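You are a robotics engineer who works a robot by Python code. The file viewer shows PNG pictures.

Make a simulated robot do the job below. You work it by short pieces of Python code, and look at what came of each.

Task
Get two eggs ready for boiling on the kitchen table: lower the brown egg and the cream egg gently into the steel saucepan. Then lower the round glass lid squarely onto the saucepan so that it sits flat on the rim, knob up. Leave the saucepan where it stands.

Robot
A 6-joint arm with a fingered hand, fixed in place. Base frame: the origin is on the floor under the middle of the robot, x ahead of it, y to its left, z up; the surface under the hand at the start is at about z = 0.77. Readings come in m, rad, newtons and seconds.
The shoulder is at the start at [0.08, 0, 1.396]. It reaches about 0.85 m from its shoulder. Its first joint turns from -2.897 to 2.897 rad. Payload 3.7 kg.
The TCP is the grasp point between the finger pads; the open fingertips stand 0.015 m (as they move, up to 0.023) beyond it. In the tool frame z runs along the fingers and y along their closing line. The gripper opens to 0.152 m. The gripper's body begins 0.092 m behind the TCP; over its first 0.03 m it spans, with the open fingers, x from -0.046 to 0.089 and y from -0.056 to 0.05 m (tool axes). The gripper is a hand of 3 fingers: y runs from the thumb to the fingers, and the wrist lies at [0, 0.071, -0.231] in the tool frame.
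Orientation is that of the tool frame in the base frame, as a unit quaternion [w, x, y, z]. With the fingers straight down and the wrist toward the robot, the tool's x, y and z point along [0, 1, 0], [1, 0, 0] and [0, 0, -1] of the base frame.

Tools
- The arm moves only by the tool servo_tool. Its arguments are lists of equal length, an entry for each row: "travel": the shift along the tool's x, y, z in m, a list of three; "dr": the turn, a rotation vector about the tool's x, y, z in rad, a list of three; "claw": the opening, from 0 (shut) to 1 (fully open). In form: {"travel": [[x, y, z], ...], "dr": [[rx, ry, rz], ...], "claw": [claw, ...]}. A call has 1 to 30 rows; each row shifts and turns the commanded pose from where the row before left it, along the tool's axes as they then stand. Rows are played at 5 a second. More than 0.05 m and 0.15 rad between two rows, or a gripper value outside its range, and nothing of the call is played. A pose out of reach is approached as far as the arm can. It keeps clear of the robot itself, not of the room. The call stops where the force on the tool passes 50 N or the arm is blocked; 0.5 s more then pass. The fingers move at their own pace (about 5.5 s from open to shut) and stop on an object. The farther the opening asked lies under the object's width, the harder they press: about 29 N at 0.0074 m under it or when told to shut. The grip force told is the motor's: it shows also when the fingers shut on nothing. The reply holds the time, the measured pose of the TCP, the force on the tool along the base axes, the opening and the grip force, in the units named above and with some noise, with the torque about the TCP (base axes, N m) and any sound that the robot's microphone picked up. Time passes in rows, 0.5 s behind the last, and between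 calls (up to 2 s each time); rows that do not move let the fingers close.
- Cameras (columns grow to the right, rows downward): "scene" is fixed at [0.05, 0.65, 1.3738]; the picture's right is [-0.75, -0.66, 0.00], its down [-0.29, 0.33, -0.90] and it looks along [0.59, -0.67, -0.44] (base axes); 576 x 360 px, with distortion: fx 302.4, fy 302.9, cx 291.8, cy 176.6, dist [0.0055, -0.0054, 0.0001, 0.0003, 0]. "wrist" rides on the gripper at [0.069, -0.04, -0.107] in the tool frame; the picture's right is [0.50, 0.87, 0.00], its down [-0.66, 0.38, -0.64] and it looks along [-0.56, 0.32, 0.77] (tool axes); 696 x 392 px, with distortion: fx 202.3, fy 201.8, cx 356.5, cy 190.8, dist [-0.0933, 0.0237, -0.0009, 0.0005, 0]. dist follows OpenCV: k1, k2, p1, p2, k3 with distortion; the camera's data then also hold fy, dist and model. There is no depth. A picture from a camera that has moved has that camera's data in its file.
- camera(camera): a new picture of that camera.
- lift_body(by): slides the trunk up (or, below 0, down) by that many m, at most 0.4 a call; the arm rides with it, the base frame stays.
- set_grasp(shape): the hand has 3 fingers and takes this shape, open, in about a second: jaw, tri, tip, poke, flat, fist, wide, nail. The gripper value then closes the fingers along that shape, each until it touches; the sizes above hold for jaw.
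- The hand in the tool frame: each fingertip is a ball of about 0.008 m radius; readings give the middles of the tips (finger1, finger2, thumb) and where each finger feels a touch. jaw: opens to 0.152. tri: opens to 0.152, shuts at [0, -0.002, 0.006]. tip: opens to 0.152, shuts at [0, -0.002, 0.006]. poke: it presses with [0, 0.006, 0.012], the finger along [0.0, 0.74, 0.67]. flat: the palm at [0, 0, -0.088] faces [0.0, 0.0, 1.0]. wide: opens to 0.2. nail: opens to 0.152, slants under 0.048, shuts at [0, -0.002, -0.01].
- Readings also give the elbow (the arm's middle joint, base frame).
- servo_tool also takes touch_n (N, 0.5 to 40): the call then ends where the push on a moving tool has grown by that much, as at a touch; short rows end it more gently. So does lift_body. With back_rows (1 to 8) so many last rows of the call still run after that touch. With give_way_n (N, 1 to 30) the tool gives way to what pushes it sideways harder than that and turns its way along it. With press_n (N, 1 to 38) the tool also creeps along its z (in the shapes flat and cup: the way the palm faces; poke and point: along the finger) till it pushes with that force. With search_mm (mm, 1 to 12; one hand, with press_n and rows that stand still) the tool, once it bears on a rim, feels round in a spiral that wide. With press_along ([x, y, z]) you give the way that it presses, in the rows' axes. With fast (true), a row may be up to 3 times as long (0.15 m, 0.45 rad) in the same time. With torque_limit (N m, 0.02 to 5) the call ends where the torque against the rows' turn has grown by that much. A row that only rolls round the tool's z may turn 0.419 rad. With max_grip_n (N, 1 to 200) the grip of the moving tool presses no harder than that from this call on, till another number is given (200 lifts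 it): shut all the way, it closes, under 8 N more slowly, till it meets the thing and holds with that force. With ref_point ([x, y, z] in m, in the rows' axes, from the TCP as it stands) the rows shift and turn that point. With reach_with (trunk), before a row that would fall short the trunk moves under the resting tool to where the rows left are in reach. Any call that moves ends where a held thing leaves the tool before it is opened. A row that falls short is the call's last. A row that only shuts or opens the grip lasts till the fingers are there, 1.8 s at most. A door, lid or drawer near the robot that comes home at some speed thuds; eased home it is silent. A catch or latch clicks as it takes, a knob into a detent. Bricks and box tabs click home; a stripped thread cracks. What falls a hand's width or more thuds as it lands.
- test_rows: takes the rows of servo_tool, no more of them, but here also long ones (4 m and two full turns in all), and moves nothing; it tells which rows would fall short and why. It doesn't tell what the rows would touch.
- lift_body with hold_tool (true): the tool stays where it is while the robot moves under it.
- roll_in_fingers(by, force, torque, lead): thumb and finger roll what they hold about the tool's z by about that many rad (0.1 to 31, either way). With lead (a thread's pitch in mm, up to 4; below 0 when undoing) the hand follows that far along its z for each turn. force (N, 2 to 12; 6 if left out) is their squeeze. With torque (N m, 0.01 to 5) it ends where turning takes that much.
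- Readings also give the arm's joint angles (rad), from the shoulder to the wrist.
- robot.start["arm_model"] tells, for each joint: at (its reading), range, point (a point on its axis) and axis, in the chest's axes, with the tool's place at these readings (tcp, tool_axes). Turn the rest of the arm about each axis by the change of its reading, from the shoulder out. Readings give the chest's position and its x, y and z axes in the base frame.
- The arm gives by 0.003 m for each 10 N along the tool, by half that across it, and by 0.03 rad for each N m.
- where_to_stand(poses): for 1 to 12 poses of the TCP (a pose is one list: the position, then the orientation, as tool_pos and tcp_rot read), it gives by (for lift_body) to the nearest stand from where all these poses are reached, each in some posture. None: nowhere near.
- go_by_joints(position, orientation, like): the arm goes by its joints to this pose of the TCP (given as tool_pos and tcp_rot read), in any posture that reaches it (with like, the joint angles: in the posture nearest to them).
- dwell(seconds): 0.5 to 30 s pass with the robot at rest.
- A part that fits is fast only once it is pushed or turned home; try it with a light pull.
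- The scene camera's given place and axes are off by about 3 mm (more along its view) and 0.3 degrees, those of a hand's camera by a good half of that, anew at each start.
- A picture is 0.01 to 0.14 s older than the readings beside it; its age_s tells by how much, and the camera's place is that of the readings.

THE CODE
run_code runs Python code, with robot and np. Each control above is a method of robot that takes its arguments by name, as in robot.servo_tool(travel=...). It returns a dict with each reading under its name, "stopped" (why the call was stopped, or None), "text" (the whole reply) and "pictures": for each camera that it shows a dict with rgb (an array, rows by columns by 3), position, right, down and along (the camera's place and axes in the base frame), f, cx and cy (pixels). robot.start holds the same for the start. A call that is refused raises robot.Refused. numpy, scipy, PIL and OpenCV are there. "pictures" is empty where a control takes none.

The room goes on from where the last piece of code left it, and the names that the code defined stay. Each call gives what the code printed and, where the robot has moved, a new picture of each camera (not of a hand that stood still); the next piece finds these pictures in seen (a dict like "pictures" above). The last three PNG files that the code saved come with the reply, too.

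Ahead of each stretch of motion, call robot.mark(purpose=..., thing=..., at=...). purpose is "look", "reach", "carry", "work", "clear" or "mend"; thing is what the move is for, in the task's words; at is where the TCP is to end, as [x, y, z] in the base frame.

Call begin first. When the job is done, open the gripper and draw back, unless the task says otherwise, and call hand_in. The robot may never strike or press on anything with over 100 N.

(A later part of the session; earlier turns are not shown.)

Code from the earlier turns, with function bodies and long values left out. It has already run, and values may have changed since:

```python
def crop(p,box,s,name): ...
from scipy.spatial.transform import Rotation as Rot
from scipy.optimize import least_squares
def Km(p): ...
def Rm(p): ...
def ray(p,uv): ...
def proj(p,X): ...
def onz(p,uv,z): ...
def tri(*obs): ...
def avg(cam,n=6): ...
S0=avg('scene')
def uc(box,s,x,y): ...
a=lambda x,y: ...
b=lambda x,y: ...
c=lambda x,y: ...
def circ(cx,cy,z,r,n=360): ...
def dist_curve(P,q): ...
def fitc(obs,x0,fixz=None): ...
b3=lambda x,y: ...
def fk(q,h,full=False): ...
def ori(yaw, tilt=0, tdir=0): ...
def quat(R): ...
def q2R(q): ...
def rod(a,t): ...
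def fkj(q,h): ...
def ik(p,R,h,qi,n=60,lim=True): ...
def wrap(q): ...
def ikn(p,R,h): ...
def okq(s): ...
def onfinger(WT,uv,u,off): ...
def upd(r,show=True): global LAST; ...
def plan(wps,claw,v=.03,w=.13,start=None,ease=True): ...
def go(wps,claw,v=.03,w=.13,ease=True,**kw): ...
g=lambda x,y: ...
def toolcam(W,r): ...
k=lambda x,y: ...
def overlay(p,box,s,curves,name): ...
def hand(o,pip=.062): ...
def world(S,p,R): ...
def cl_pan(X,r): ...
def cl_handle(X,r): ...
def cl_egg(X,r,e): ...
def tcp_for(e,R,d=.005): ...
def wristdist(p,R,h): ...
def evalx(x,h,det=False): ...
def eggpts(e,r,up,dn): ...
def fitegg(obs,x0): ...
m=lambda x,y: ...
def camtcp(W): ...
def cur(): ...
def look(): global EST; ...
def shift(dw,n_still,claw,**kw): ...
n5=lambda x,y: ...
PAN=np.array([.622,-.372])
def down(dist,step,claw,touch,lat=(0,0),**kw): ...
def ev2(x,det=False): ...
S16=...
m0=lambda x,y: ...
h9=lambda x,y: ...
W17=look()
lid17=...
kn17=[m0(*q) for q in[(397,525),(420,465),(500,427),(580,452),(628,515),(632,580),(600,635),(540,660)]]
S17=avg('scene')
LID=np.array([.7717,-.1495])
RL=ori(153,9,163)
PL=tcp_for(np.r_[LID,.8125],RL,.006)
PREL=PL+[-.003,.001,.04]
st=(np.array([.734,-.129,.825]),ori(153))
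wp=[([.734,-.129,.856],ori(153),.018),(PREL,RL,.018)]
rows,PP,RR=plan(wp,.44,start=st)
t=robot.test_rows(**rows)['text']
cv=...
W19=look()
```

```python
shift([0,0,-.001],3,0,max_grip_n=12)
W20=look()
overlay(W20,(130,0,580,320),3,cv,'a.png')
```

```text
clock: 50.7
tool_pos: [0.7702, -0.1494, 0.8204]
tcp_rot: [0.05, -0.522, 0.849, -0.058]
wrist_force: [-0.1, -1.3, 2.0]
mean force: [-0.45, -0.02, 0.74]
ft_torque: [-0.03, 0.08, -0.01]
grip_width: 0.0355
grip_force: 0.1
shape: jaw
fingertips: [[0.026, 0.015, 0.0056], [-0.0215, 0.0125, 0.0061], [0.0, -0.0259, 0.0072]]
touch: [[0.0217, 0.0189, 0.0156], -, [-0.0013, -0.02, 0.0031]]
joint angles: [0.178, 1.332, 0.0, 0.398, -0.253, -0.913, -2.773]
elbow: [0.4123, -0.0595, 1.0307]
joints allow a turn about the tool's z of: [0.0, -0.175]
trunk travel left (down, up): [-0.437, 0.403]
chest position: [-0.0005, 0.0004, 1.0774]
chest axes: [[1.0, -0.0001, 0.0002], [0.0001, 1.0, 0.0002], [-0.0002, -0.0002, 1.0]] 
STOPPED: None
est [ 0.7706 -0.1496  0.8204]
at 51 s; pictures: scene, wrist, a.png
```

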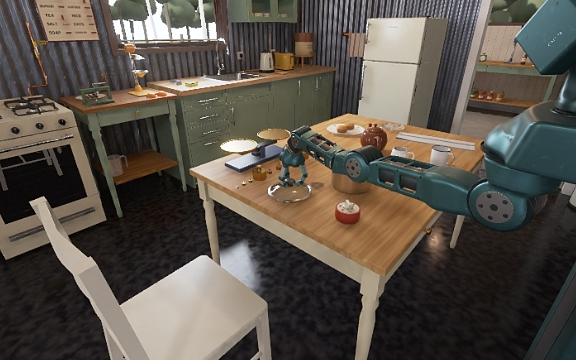

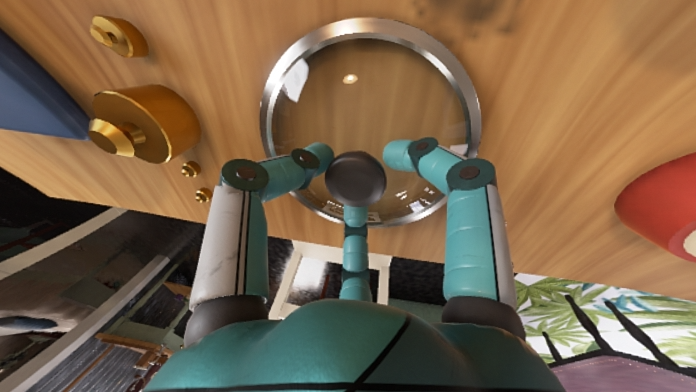

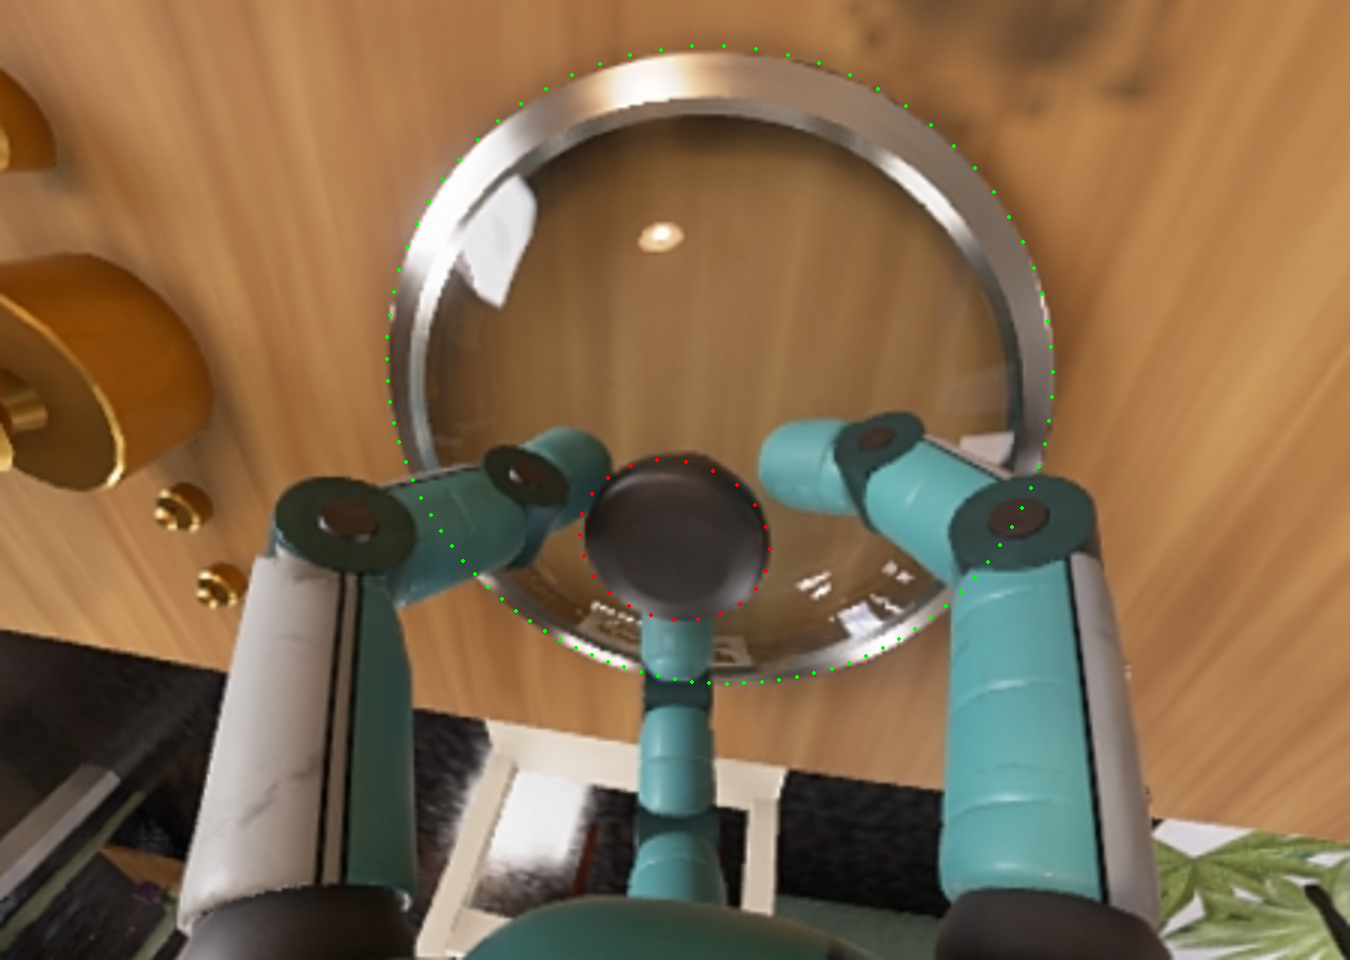

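```python
shift([0,0,.002],4,0,max_grip_n=12)
W20=look()
overlay(W20,(130,0,580,320),3,cv,'a.png')
```

```text
clock: 52.0
tool_pos: [0.7708, -0.1481, 0.8206]
tcp_rot: [0.052, -0.519, 0.851, -0.059]
wrist_force: [-0.4, -0.2, -0.9]
mean force: [-0.72, -1.13, 0.77]
ft_torque: [-0.01, 0.06, -0.02]
grip_width: 0.0351
grip_force: 8.1
shape: jaw
fingertips: [[0.0204, 0.0111, 0.0052], [-0.0194, 0.0119, 0.0062], [0.0001, -0.0259, 0.0059]]
touch: [[0.0162, 0.011, 0.0066], [-0.0164, 0.0088, 0.003], [-0.0009, -0.0211, 0.0029]]
joint angles: [0.176, 1.318, 0.0, 0.433, -0.255, -0.932, -2.768]
elbow: [0.414, -0.0615, 1.026]
joints allow a turn about the tool's z of: [0.0, -0.175]
trunk travel left (down, up): [-0.437, 0.403]
chest position: [-0.0002, 0.0005, 1.0773]
chest axes: [[1.0, 0.0001, 0.0], [-0.0001, 1.0, 0.0001], [0.0, -0.0001, 1.0]] 
STOPPED: None
est [ 0.771  -0.1492  0.8207]
at 52 s; pictures: scene, wrist, a.png
```

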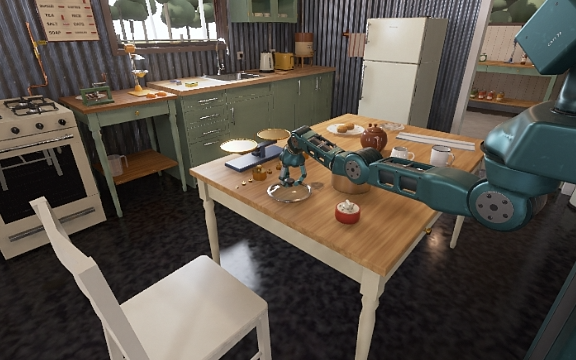

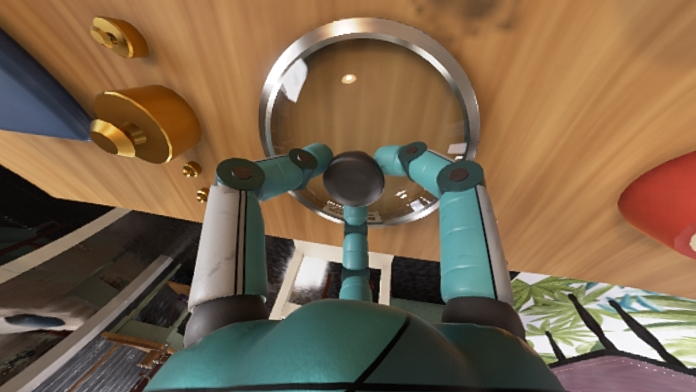

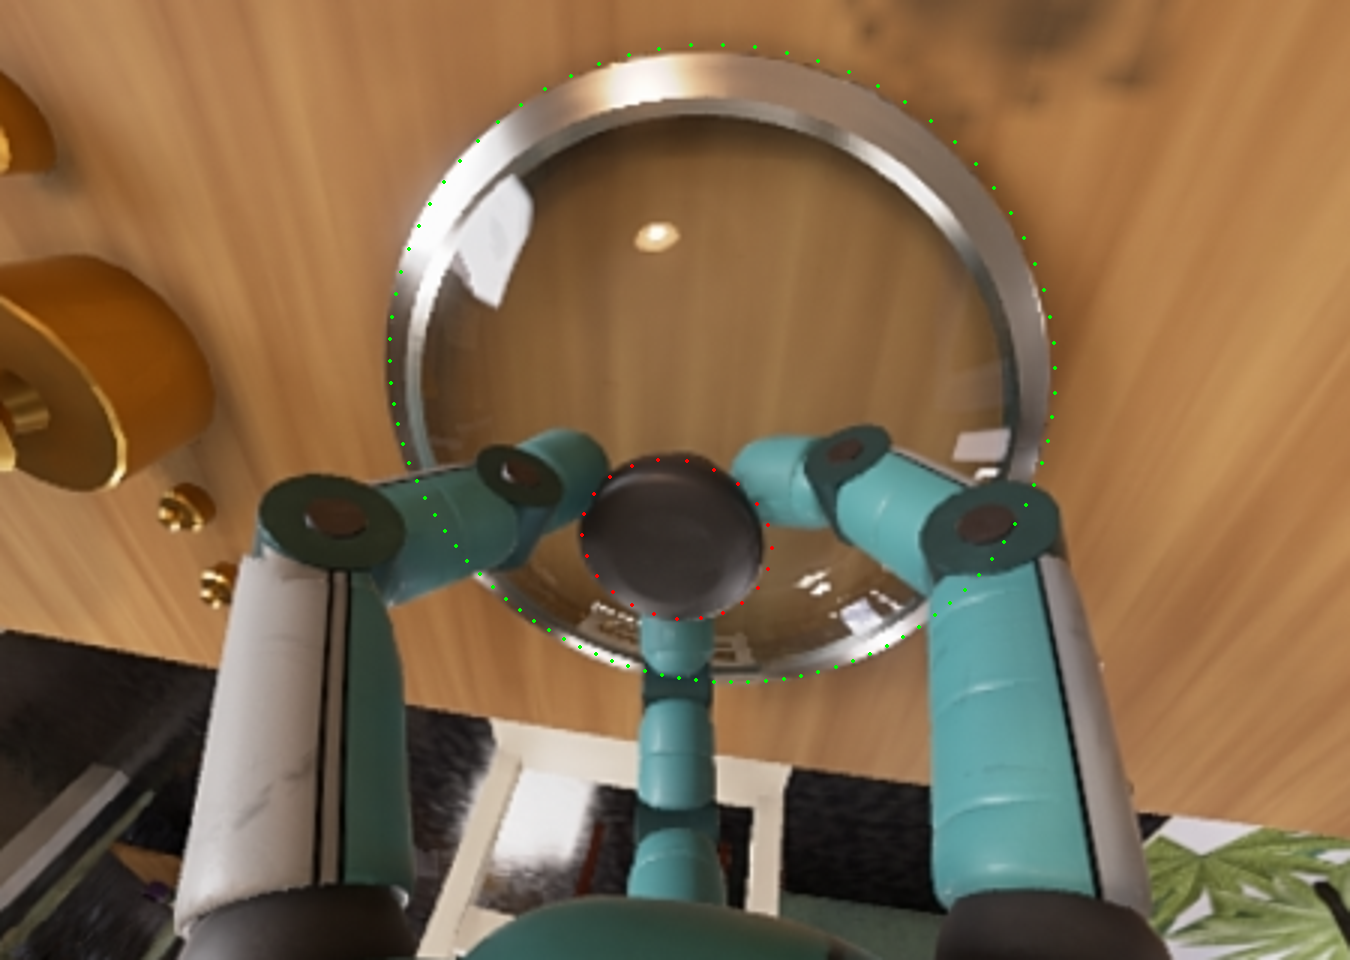

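```python
robot.mark(purpose='carry',thing='round glass lid',at=[.622,-.372,.906])
p,R=cur();PG,RG=p,R
go([(p+[0,0,.028],R)],0,v=.008,max_grip_n=14)
W21=look();S21=avg('scene')
dz=cur()[0]-PG
cv2_=[(X+dz,col) for X,col in cv]
overlay(W21,(130,0,580,320),3,cv2_,'a.png');crop(S21,(240,130,390,230),8,'b.png')
```

```text
clock: 53.6
tool_pos: [0.7713, -0.1488, 0.8489]
tcp_rot: [0.053, -0.518, 0.852, -0.058]
wrist_force: [0.0, -0.3, -3.1]
ft_torque: [-0.01, -0.01, 0.01]
grip_width: 0.0344
grip_force: 14.1
shape: jaw
fingertips: [[0.019, 0.0116, 0.0057], [-0.0194, 0.0119, 0.0062], [-0.001, -0.0258, 0.0041]]
touch: [[0.0163, 0.011, 0.0063], [-0.0172, 0.0097, 0.0042], [-0.0007, -0.021, 0.0029]]
joint angles: [0.176, 1.36, 0.0, 0.445, -0.244, -0.984, -2.782]
elbow: [0.4173, -0.0573, 1.0409]
joints allow a turn about the tool's z of: [0.175, -0.175]
trunk travel left (down, up): [-0.437, 0.403]
chest position: [0.0003, 0.0004, 1.0774]
chest axes: [[1.0, 0.0, -0.0006], [0.0, 1.0, 0.0001], [0.0006, -0.0001, 1.0]] 
STOPPED: None
est [ 0.7727 -0.1482  0.8496]
at 54 s; pictures: scene, wrist, a.png, b.png
```

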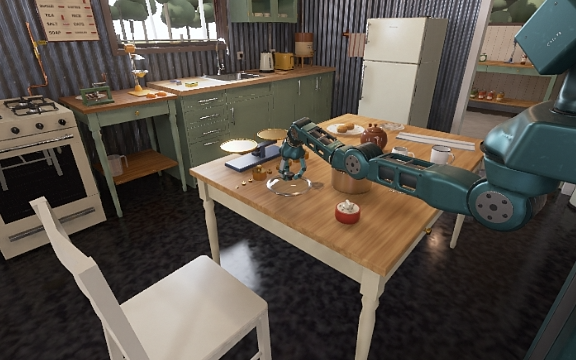

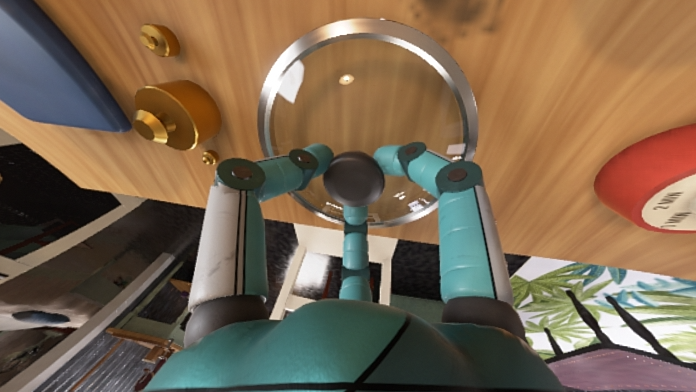

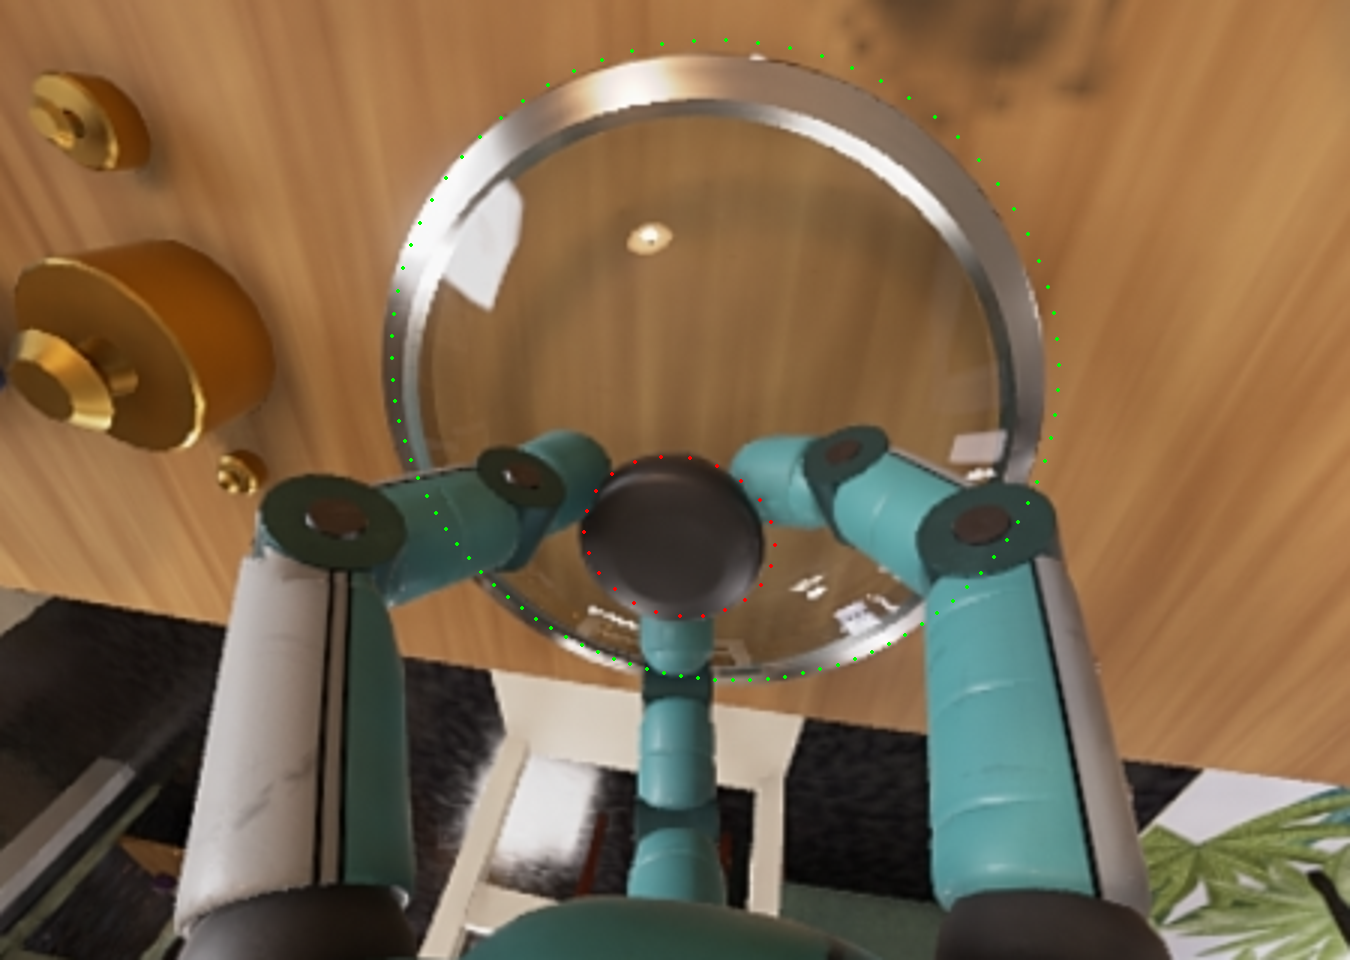

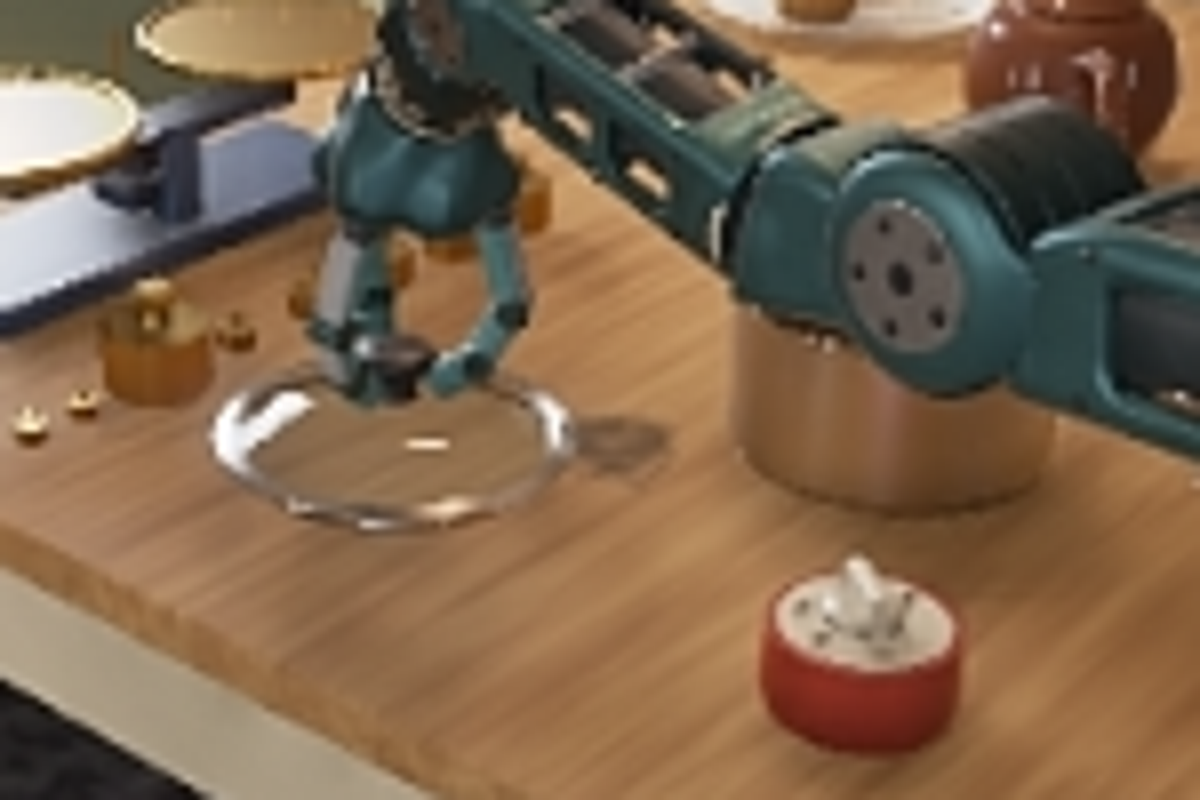

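```python
p,R=cur();Rz=lambda d:Rot.from_euler('z',d,degrees=True).as_matrix()
wp=[(p+[-.008,-.006,.06],R,.022),([.715,-.225,.958],Rz(-9)@R,.028),([.621,-.372,.945],Rz(-22)@R,.028)]
rows,PP,RR=plan(wp,0);t=robot.test_rows(**rows)['text'];print(PP,t,ikn([.621,-.372,.90],Rz(-22)@R,1.077))
if t.startswith('every'):
    go(wp,0)
    W22=look();S22=avg('scene')
    cvp=[(circ(*PAN,.862,.089,90),'lime')]
    overlay(W22,(230,0,510,250),5,cvp,'a.png');crop(S22,(290,100,440,210),8,'b.png');crop(W19,(230,0,510,250),5,'c.png')
```

```text
[[ 0.7727 -0.1482  0.8496]
 [ 0.7724 -0.1484  0.8616]
 [ 0.7701 -0.1501  0.8839]
 [ 0.7663 -0.1529  0.9034]
 [ 0.76   -0.1596  0.9206]
 [ 0.7472 -0.1774  0.9381]
 [ 0.731  -0.2011  0.9521]
 [ 0.7154 -0.2244  0.958 ]
 [ 0.7013 -0.2454  0.958 ]
 [ 0.6871 -0.267   0.9576]
 [ 0.6728 -0.2892  0.9567]
 [ 0.6582 -0.312   0.955 ]
 [ 0.6435 -0.3355  0.9521]
 [ 0.6285 -0.3596  0.9478]
 [ 0.621  -0.372   0.945 ]] every row is in reach
fingertips at the last pose, as now bent (base frame): [[0.6, -0.378, 0.937], [0.628, -0.351, 0.938], [0.638, -0.393, 0.944]] [ 0.5635  1.1749  0.      1.0834 -0.2045 -1.4275 -2.89  ]
clock: 57.7
tool_pos: [0.6202, -0.3723, 0.9428]
tcp_rot: [0.039, -0.348, 0.934, -0.067]
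wrist_force: [-0.5, -0.2, -2.1]
ft_torque: [0.01, 0.0, 0.02]
grip_width: 0.0344
grip_force: 14.0
shape: jaw
fingertips: [[0.019, 0.0116, 0.0057], [-0.0194, 0.0119, 0.0062], [0.0004, -0.025, 0.0047]]
touch: [[0.016, 0.0102, 0.0054], [-0.0171, 0.0101, 0.004], [-0.0004, -0.0198, 0.0037]]
joint angles: [0.567, 1.271, 0.0, 1.044, -0.195, -1.484, -2.913]
elbow: [0.3634, -0.1798, 1.0107]
joints allow a turn about the tool's z of: [0.873, 0.0]
trunk travel left (down, up): [-0.437, 0.403]
chest position: [0.0002, 0.0002, 1.0774]
chest axes: [[1.0, 0.0, -0.0005], [0.0, 1.0, 0.0004], [0.0005, -0.0004, 1.0]] 
STOPPED: None
est [ 0.6206 -0.3734  0.9438]
at 58 s; pictures: scene, wrist, a.png, b.png, c.png
```

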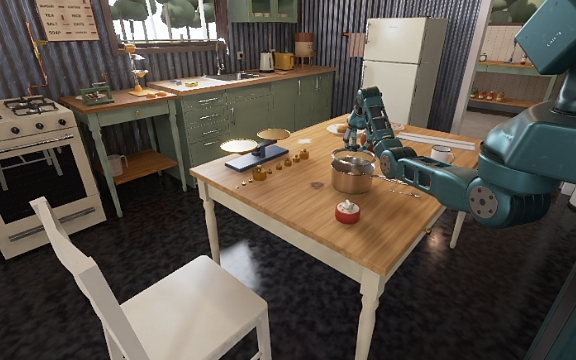

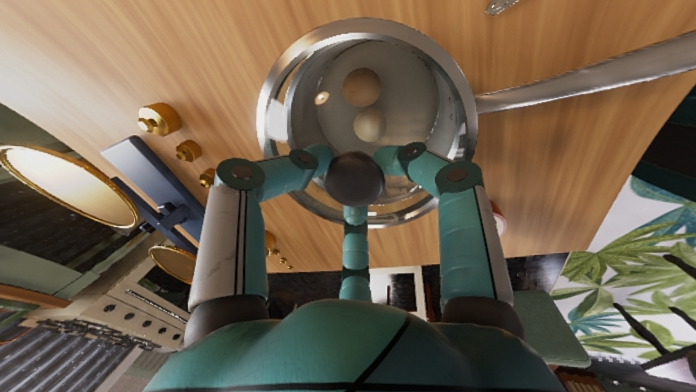

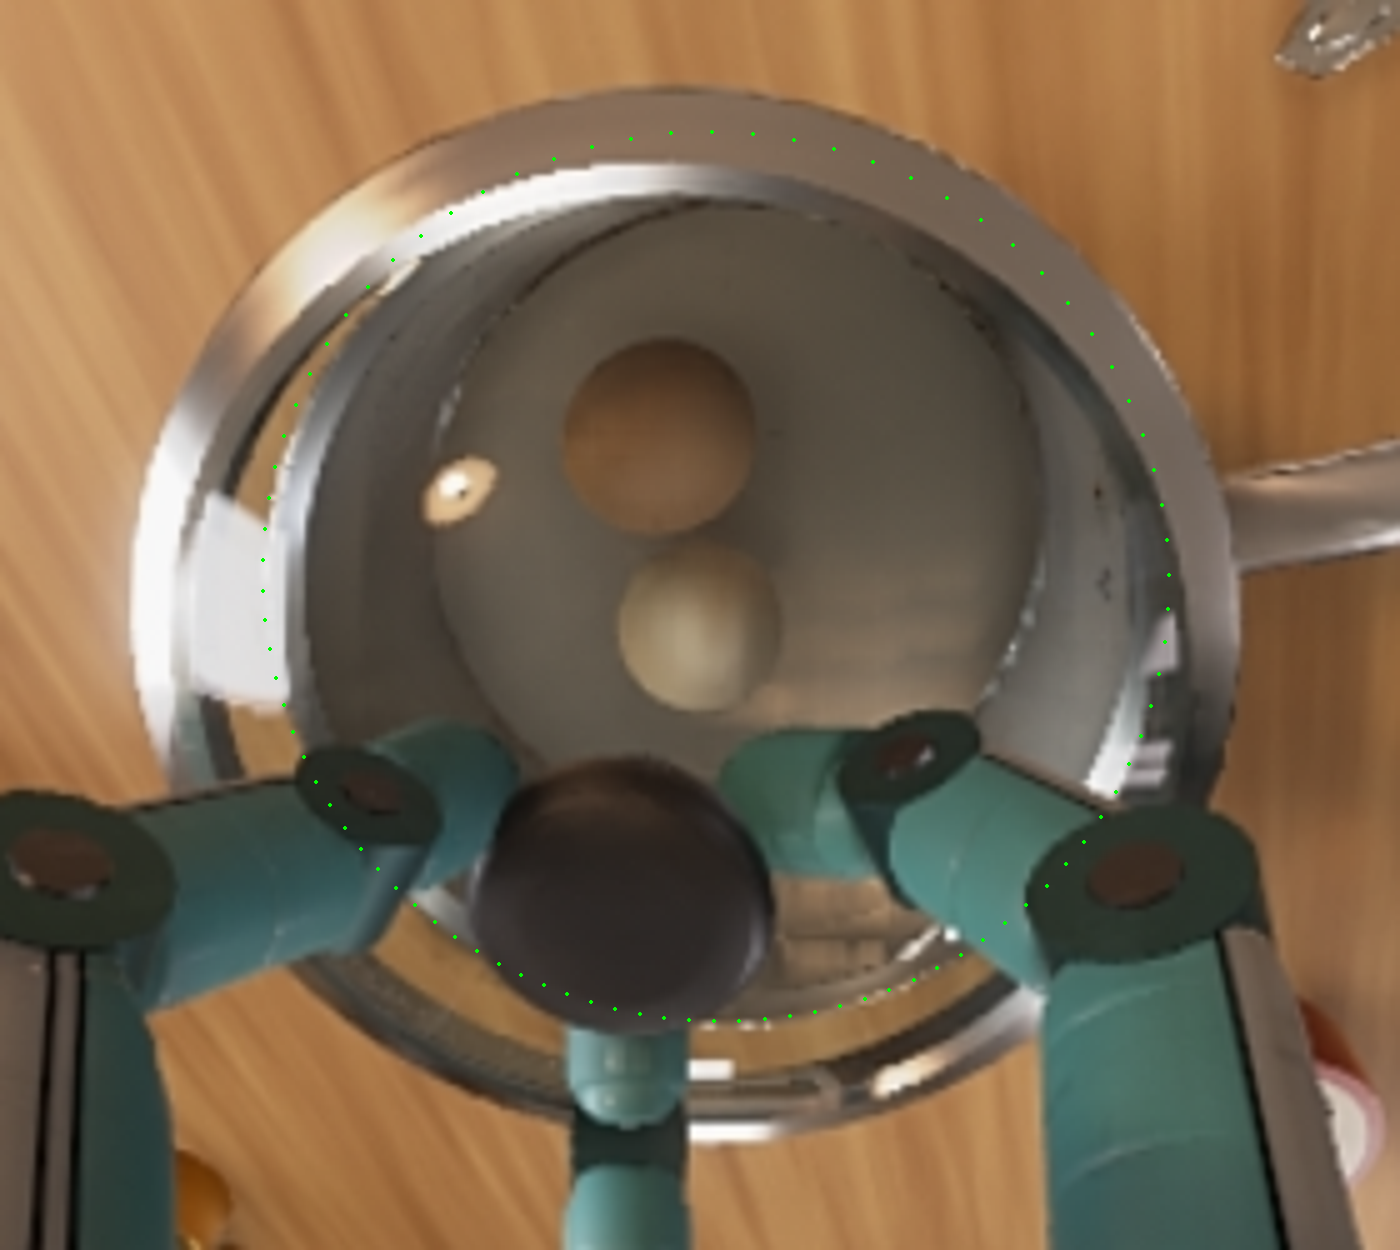

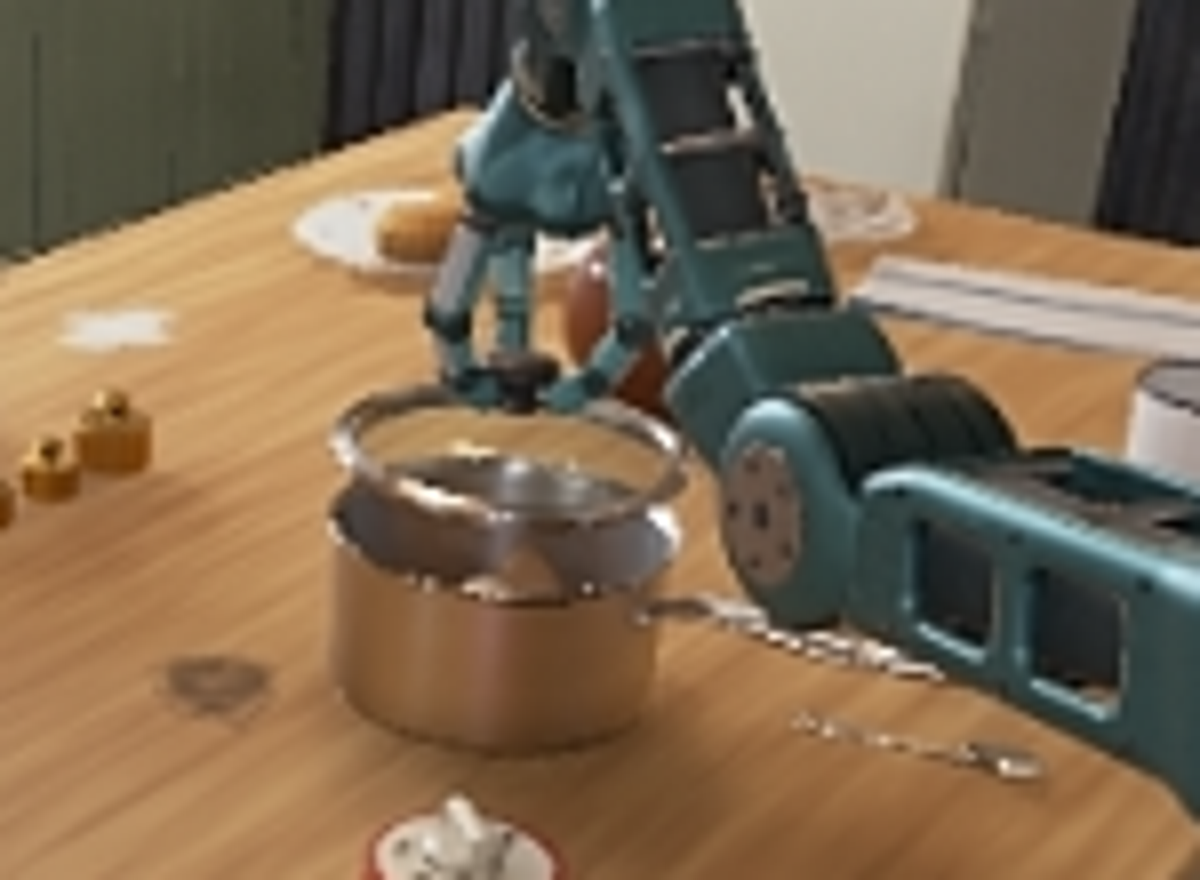

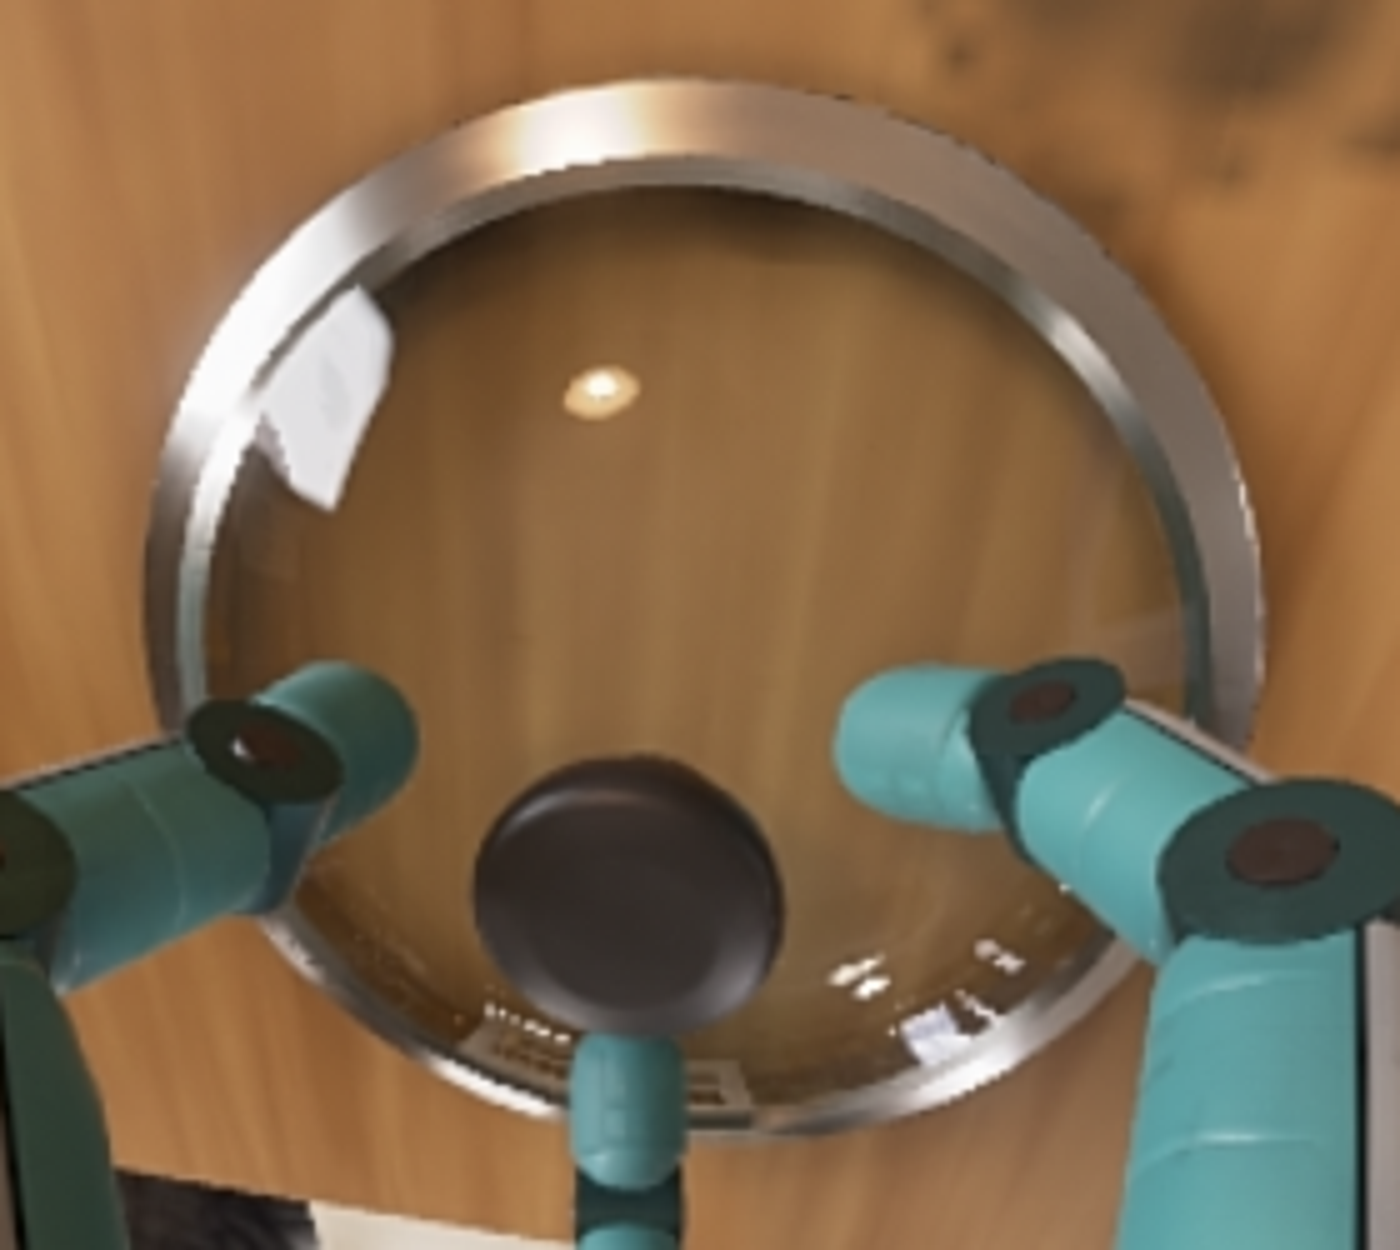

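```python
u5=lambda L:[uc((230,0),5,*q) for q in L]
r22=u5([(680,85),(560,97),(440,137),(330,203),(240,295),(170,412),(135,540),(132,650),(160,770),(290,968),(380,1043),(480,1098),(560,1125),(720,1142),(820,1131),(930,1097),(1030,1035),(1212,795),(1238,680),(1240,590),(1215,455),(1165,358),(1085,258),(980,172),(880,122),(780,94)])
k22=u5([(620,754),(540,778),(485,840),(468,905),(490,968),(550,1018),(625,1035),(705,1017),(757,970),(775,905),(750,830),(695,776)])
r19=u5([(680,77),(560,89),(440,131),(330,201),(240,300),(175,420),(144,550),(144,650),(160,730),(260,920),(340,1005),(430,1072),(540,1118),(720,1137),(830,1130),(940,1102),(1040,1047),(1135,965),(1250,745),(1266,630),(1250,490),(1190,358),(1100,243),(1000,165),(890,112),(780,83)])
k19=u5([(625,753),(545,775),(490,835),(473,900),(495,968),(555,1018),(630,1036),(712,1020),(767,972),(786,905),(762,830),(702,774)])
def lidpts(x,sh):
    Rl=Rot.from_rotvec([x[3],x[4],0]).as_matrix()
    return circ(0,0,0,sh[0])@Rl.T+x[:3],circ(0,0,sh[1],sh[2])@Rl.T+x[:3]
def lres(W,rp,kp,x,sh):
    A,B=lidpts(x,sh);A=proj(W,A);B=proj(W,B);return [dist_curve(A,q) for q in rp]+[dist_curve(B,q) for q in kp]
f=least_squares(lambda y:lres(W19,r19,k19,np.r_[y[:3],0,0],[.090,y[3],y[4]]),[*LID,.779,.045,.0207],x_scale=.01);print(f.x,f.fun.std());SH=[.090,*f.x[3:]]
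f=least_squares(lambda x:lres(W19,r19,k19,x,SH),[*LID,.779,0,0],x_scale=.01);print(f.x,f.fun.std());T0=f.x[3:]
f=least_squares(lambda x:lres(W22,r22,k22,x,SH),[*PAN,.902,0,0],x_scale=.01);print(f.x,f.fun.std());LX=f.x
p22=u5([(385,275),(335,340),(297,420),(272,500),(300,735),(415,905),(465,942),(720,1030),(800,1025),(880,1000),(950,968),(1115,795),(1140,720)])
f22=u5([(700,203),(600,237),(520,297),(460,385),(437,460),(440,590),(480,695),(990,690),(1025,615),(1045,520),(1030,410),(985,320),(920,260)])
print(fitc([(W22,p22)],[*PAN,.862,.089],fixz=.862),fitc([(W22,f22)],[*PAN,.778,.081],fixz=.778))
```

```text
[ 0.7721 -0.1495  0.7805  0.0428  0.0212] 0.7331775844479024
[ 0.7721 -0.1495  0.7805 -0.0003  0.0014] 0.7311008418418012
[ 0.6233 -0.3735  0.9031 -0.0031 -0.0207] 0.7547320979798878
(array([ 0.6223, -0.3706,  0.862 ,  0.0889]), array([ 0.8,  0.4, -0.3,  0. , -1.1, -0.5, -0.8,  0.9,  1.2,  0.4,  0.5, -0.1, -1.4])) (array([ 0.6208, -0.3719,  0.778 ,  0.0814]), array([ 0.1, -0.2, -0.2, -0.1, -0.2, -0.2,  0.9, -0.2, -0.6, -0.1,  0.2,  0.6, -0.1]))
at 58 s; pictures: none, as the robot has not moved
```

```python
p,R=cur();Cq=Rot.from_rotvec([-LX[3],-LX[4],0]).as_matrix()
pn=np.array([.622,-.3715,.879])+Cq@(p-LX[:3]);Rn=Cq@R;print(pn)
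go([(pn,Rn)],0,v=.009)
W23=look();lat=(pn-cur()[0])[:2];print(lat)
if np.linalg.norm(lat)<.0008:lat=(0,0)
down(.022,.0014,0,3,lat=lat)
W24=look();S24=avg('scene')
overlay(W24,(230,0,510,250),5,[(circ(.622,-.3715,.865,.090,90),'lime')],'a.png');crop(S24,(310,130,400,200),14,'b.png')
```

```text
[ 0.6201 -0.3715  0.9198]
clock: 59.4
tool_pos: [0.6192, -0.3705, 0.9214]
tcp_rot: [0.033, -0.349, 0.935, -0.06]
wrist_force: [0.5, -0.2, -2.9]
ft_torque: [0.01, -0.02, -0.04]
grip_width: 0.0344
grip_force: 14.1
shape: jaw
fingertips: [[0.019, 0.0116, 0.0057], [-0.0194, 0.0119, 0.0062], [-0.0002, -0.0257, 0.0054]]
touch: [[0.0156, 0.0114, 0.0053], [-0.0172, 0.0098, 0.0037], [0.0001, -0.0206, 0.0033]]
joint angles: [0.564, 1.236, 0.0, 1.038, -0.202, -1.463, -2.908]
elbow: [0.3602, -0.1796, 0.9961]
joints allow a turn about the tool's z of: [0.873, 0.0]
trunk travel left (down, up): [-0.437, 0.403]
chest position: [0.0002, 0.0002, 1.0774]
chest axes: [[1.0, 0.0, -0.0005], [0.0, 1.0, 0.0004], [0.0005, -0.0004, 1.0]] 
STOPPED: None
est [ 0.6214 -0.3723  0.9213]
[-0.0014  0.0008]
clock: 62.6
tool_pos: [0.619, -0.3694, 0.9064]
tcp_rot: [0.031, -0.35, 0.934, -0.061]
wrist_force: [0.2, -1.0, -1.4]
ft_torque: [-0.03, 0.07, -0.02]
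grip_width: 0.0349
grip_force: 13.5
shape: jaw
fingertips: [[0.019, 0.0116, 0.0057], [-0.0194, 0.0119, 0.0062], [0.0004, -0.0248, 0.0053]]
touch: [[0.0154, 0.0109, 0.007], [-0.0162, 0.0105, 0.0033], [-0.0003, -0.0201, 0.0028]]
joint angles: [0.562, 1.201, 0.0, 1.061, -0.208, -1.449, -2.906]
elbow: [0.3601, -0.1742, 0.9867]
joints allow a turn about the tool's z of: [0.873, 0.0]
trunk travel left (down, up): [-0.437, 0.403]
chest position: [0.0, 0.0003, 1.0773]
chest axes: [[1.0, 0.0, -0.0003], [0.0, 1.0, 0.0003], [0.0003, -0.0003, 1.0]]
stopped in row 14: the force on the tool changed by as much as was asked; the commanded pose now lies on the row's line, as far along as the tool got 
STOPPED: stopped in row 14: the force on the tool changed by as much as was asked; the commanded pose now lies on the row's line, as far along as the tool got
est [ 0.6199 -0.3709  0.9067]
at 63 s; pictures: scene, wrist, a.png, b.png
```

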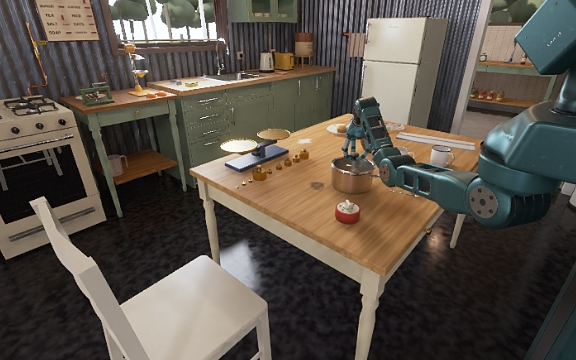

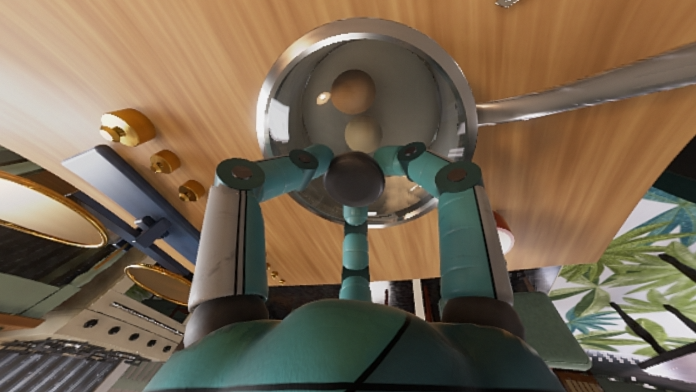

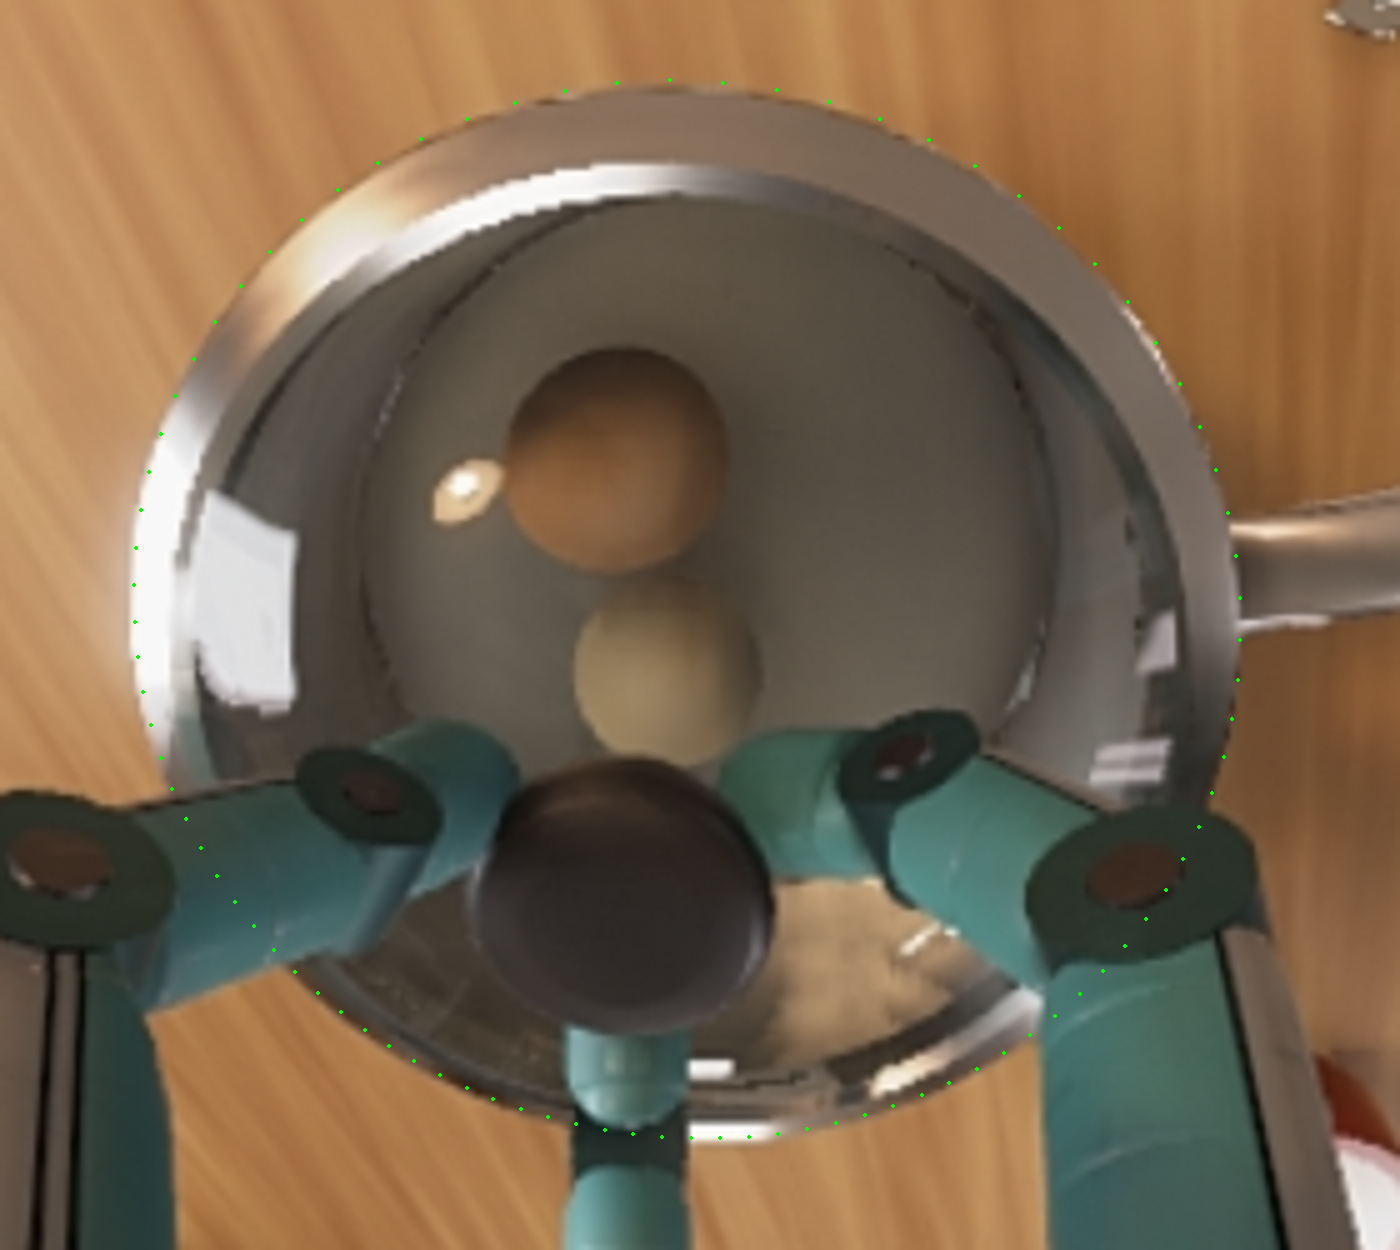

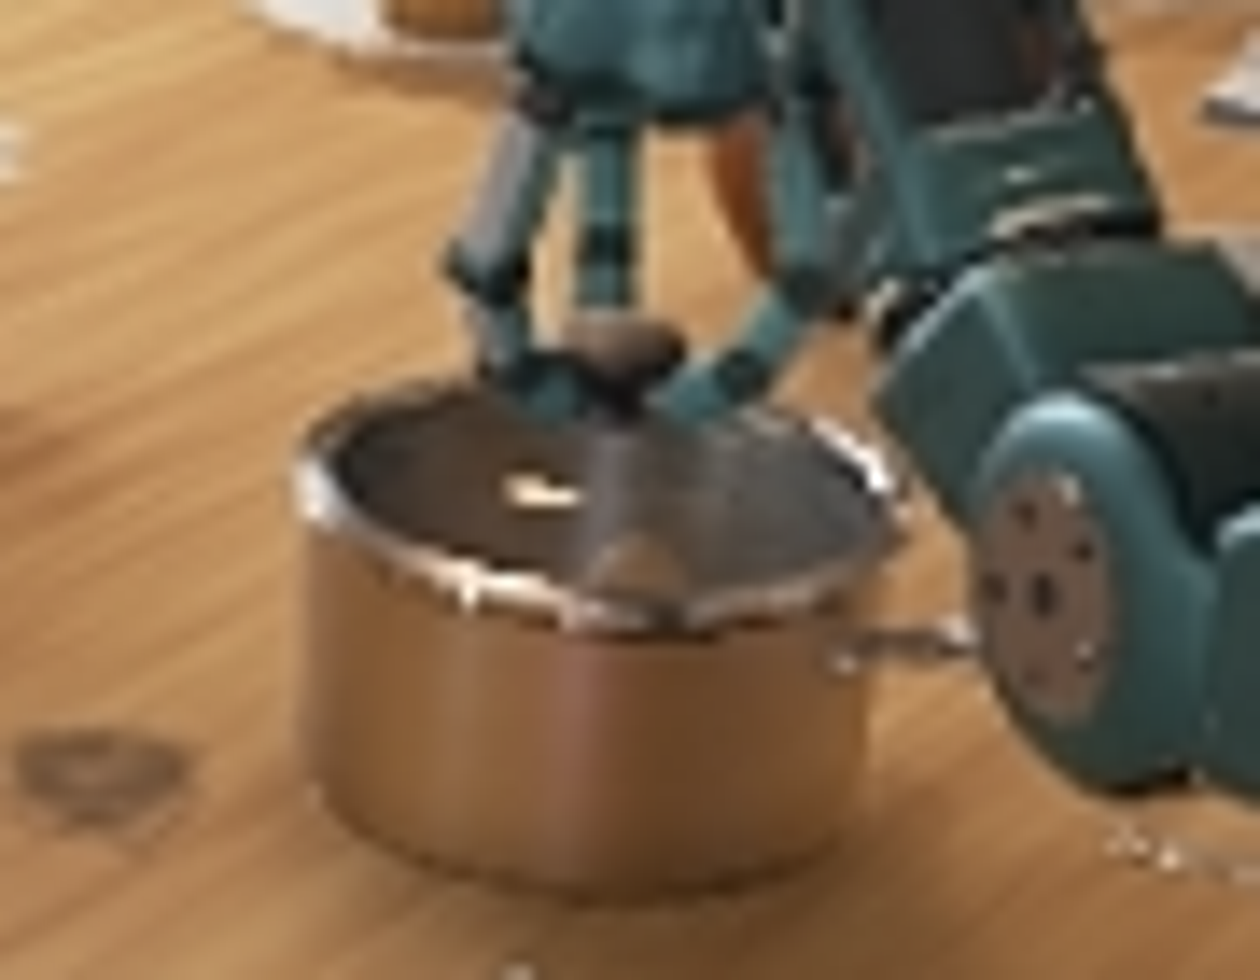

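```python
p,R=cur()
robot.mark(purpose='clear',thing='round glass lid',at=(p+[-.02,.015,.115]).tolist())
D=np.array([[0,0,0],[0,0,0],[0,0,.006],[-.001,.001,.014],[-.002,.002,.022],[-.005,.004,.028],[-.007,.005,.028],[-.005,.003,.017]])
rows=dict(travel=(D@R).tolist(),dr=[[0,0,0]]*len(D),claw=[.45,.5,.55,.6,.65,.7,.75,.8])
upd(robot.servo_tool(**rows))
W25=look();S25=avg('scene')
overlay(W25,(230,0,510,200),5,[(circ(.622,-.3715,.865,.090,90),'lime'),(circ(.622,-.3715,.865+SH[1],SH[2],24),'red')],'a.png');crop(S25,(310,130,400,200),14,'b.png');crop(S0,(310,130,400,200),14,'c.png')
```

```text
clock: 66.0
tool_pos: [0.5975, -0.3535, 1.0217]
tcp_rot: [0.032, -0.349, 0.934, -0.06]
wrist_force: [-0.3, 0.4, -0.2]
ft_torque: [0.02, 0.01, -0.01]
grip_width: 0.1174
grip_force: 0.1
shape: jaw
fingertips: [[0.06, 0.034, 0.0065], [-0.0602, 0.034, 0.0054], [-0.0002, -0.0686, 0.0061]]
joint angles: [0.557, 1.398, 0.0, 1.093, -0.208, -1.674, -2.95]
elbow: [0.3734, -0.182, 1.0526]
joints allow a turn about the tool's z of: [1.047, 0.0]
trunk travel left (down, up): [-0.437, 0.403]
chest position: [-0.0001, 0.0004, 1.0774]
chest axes: [[1.0, 0.0, -0.0002], [0.0, 1.0, 0.0002], [0.0002, -0.0002, 1.0]] 
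STOPPED: None
est [ 0.5993 -0.3543  1.0217]
at 66 s; pictures: scene, wrist, a.png, b.png, c.png
```

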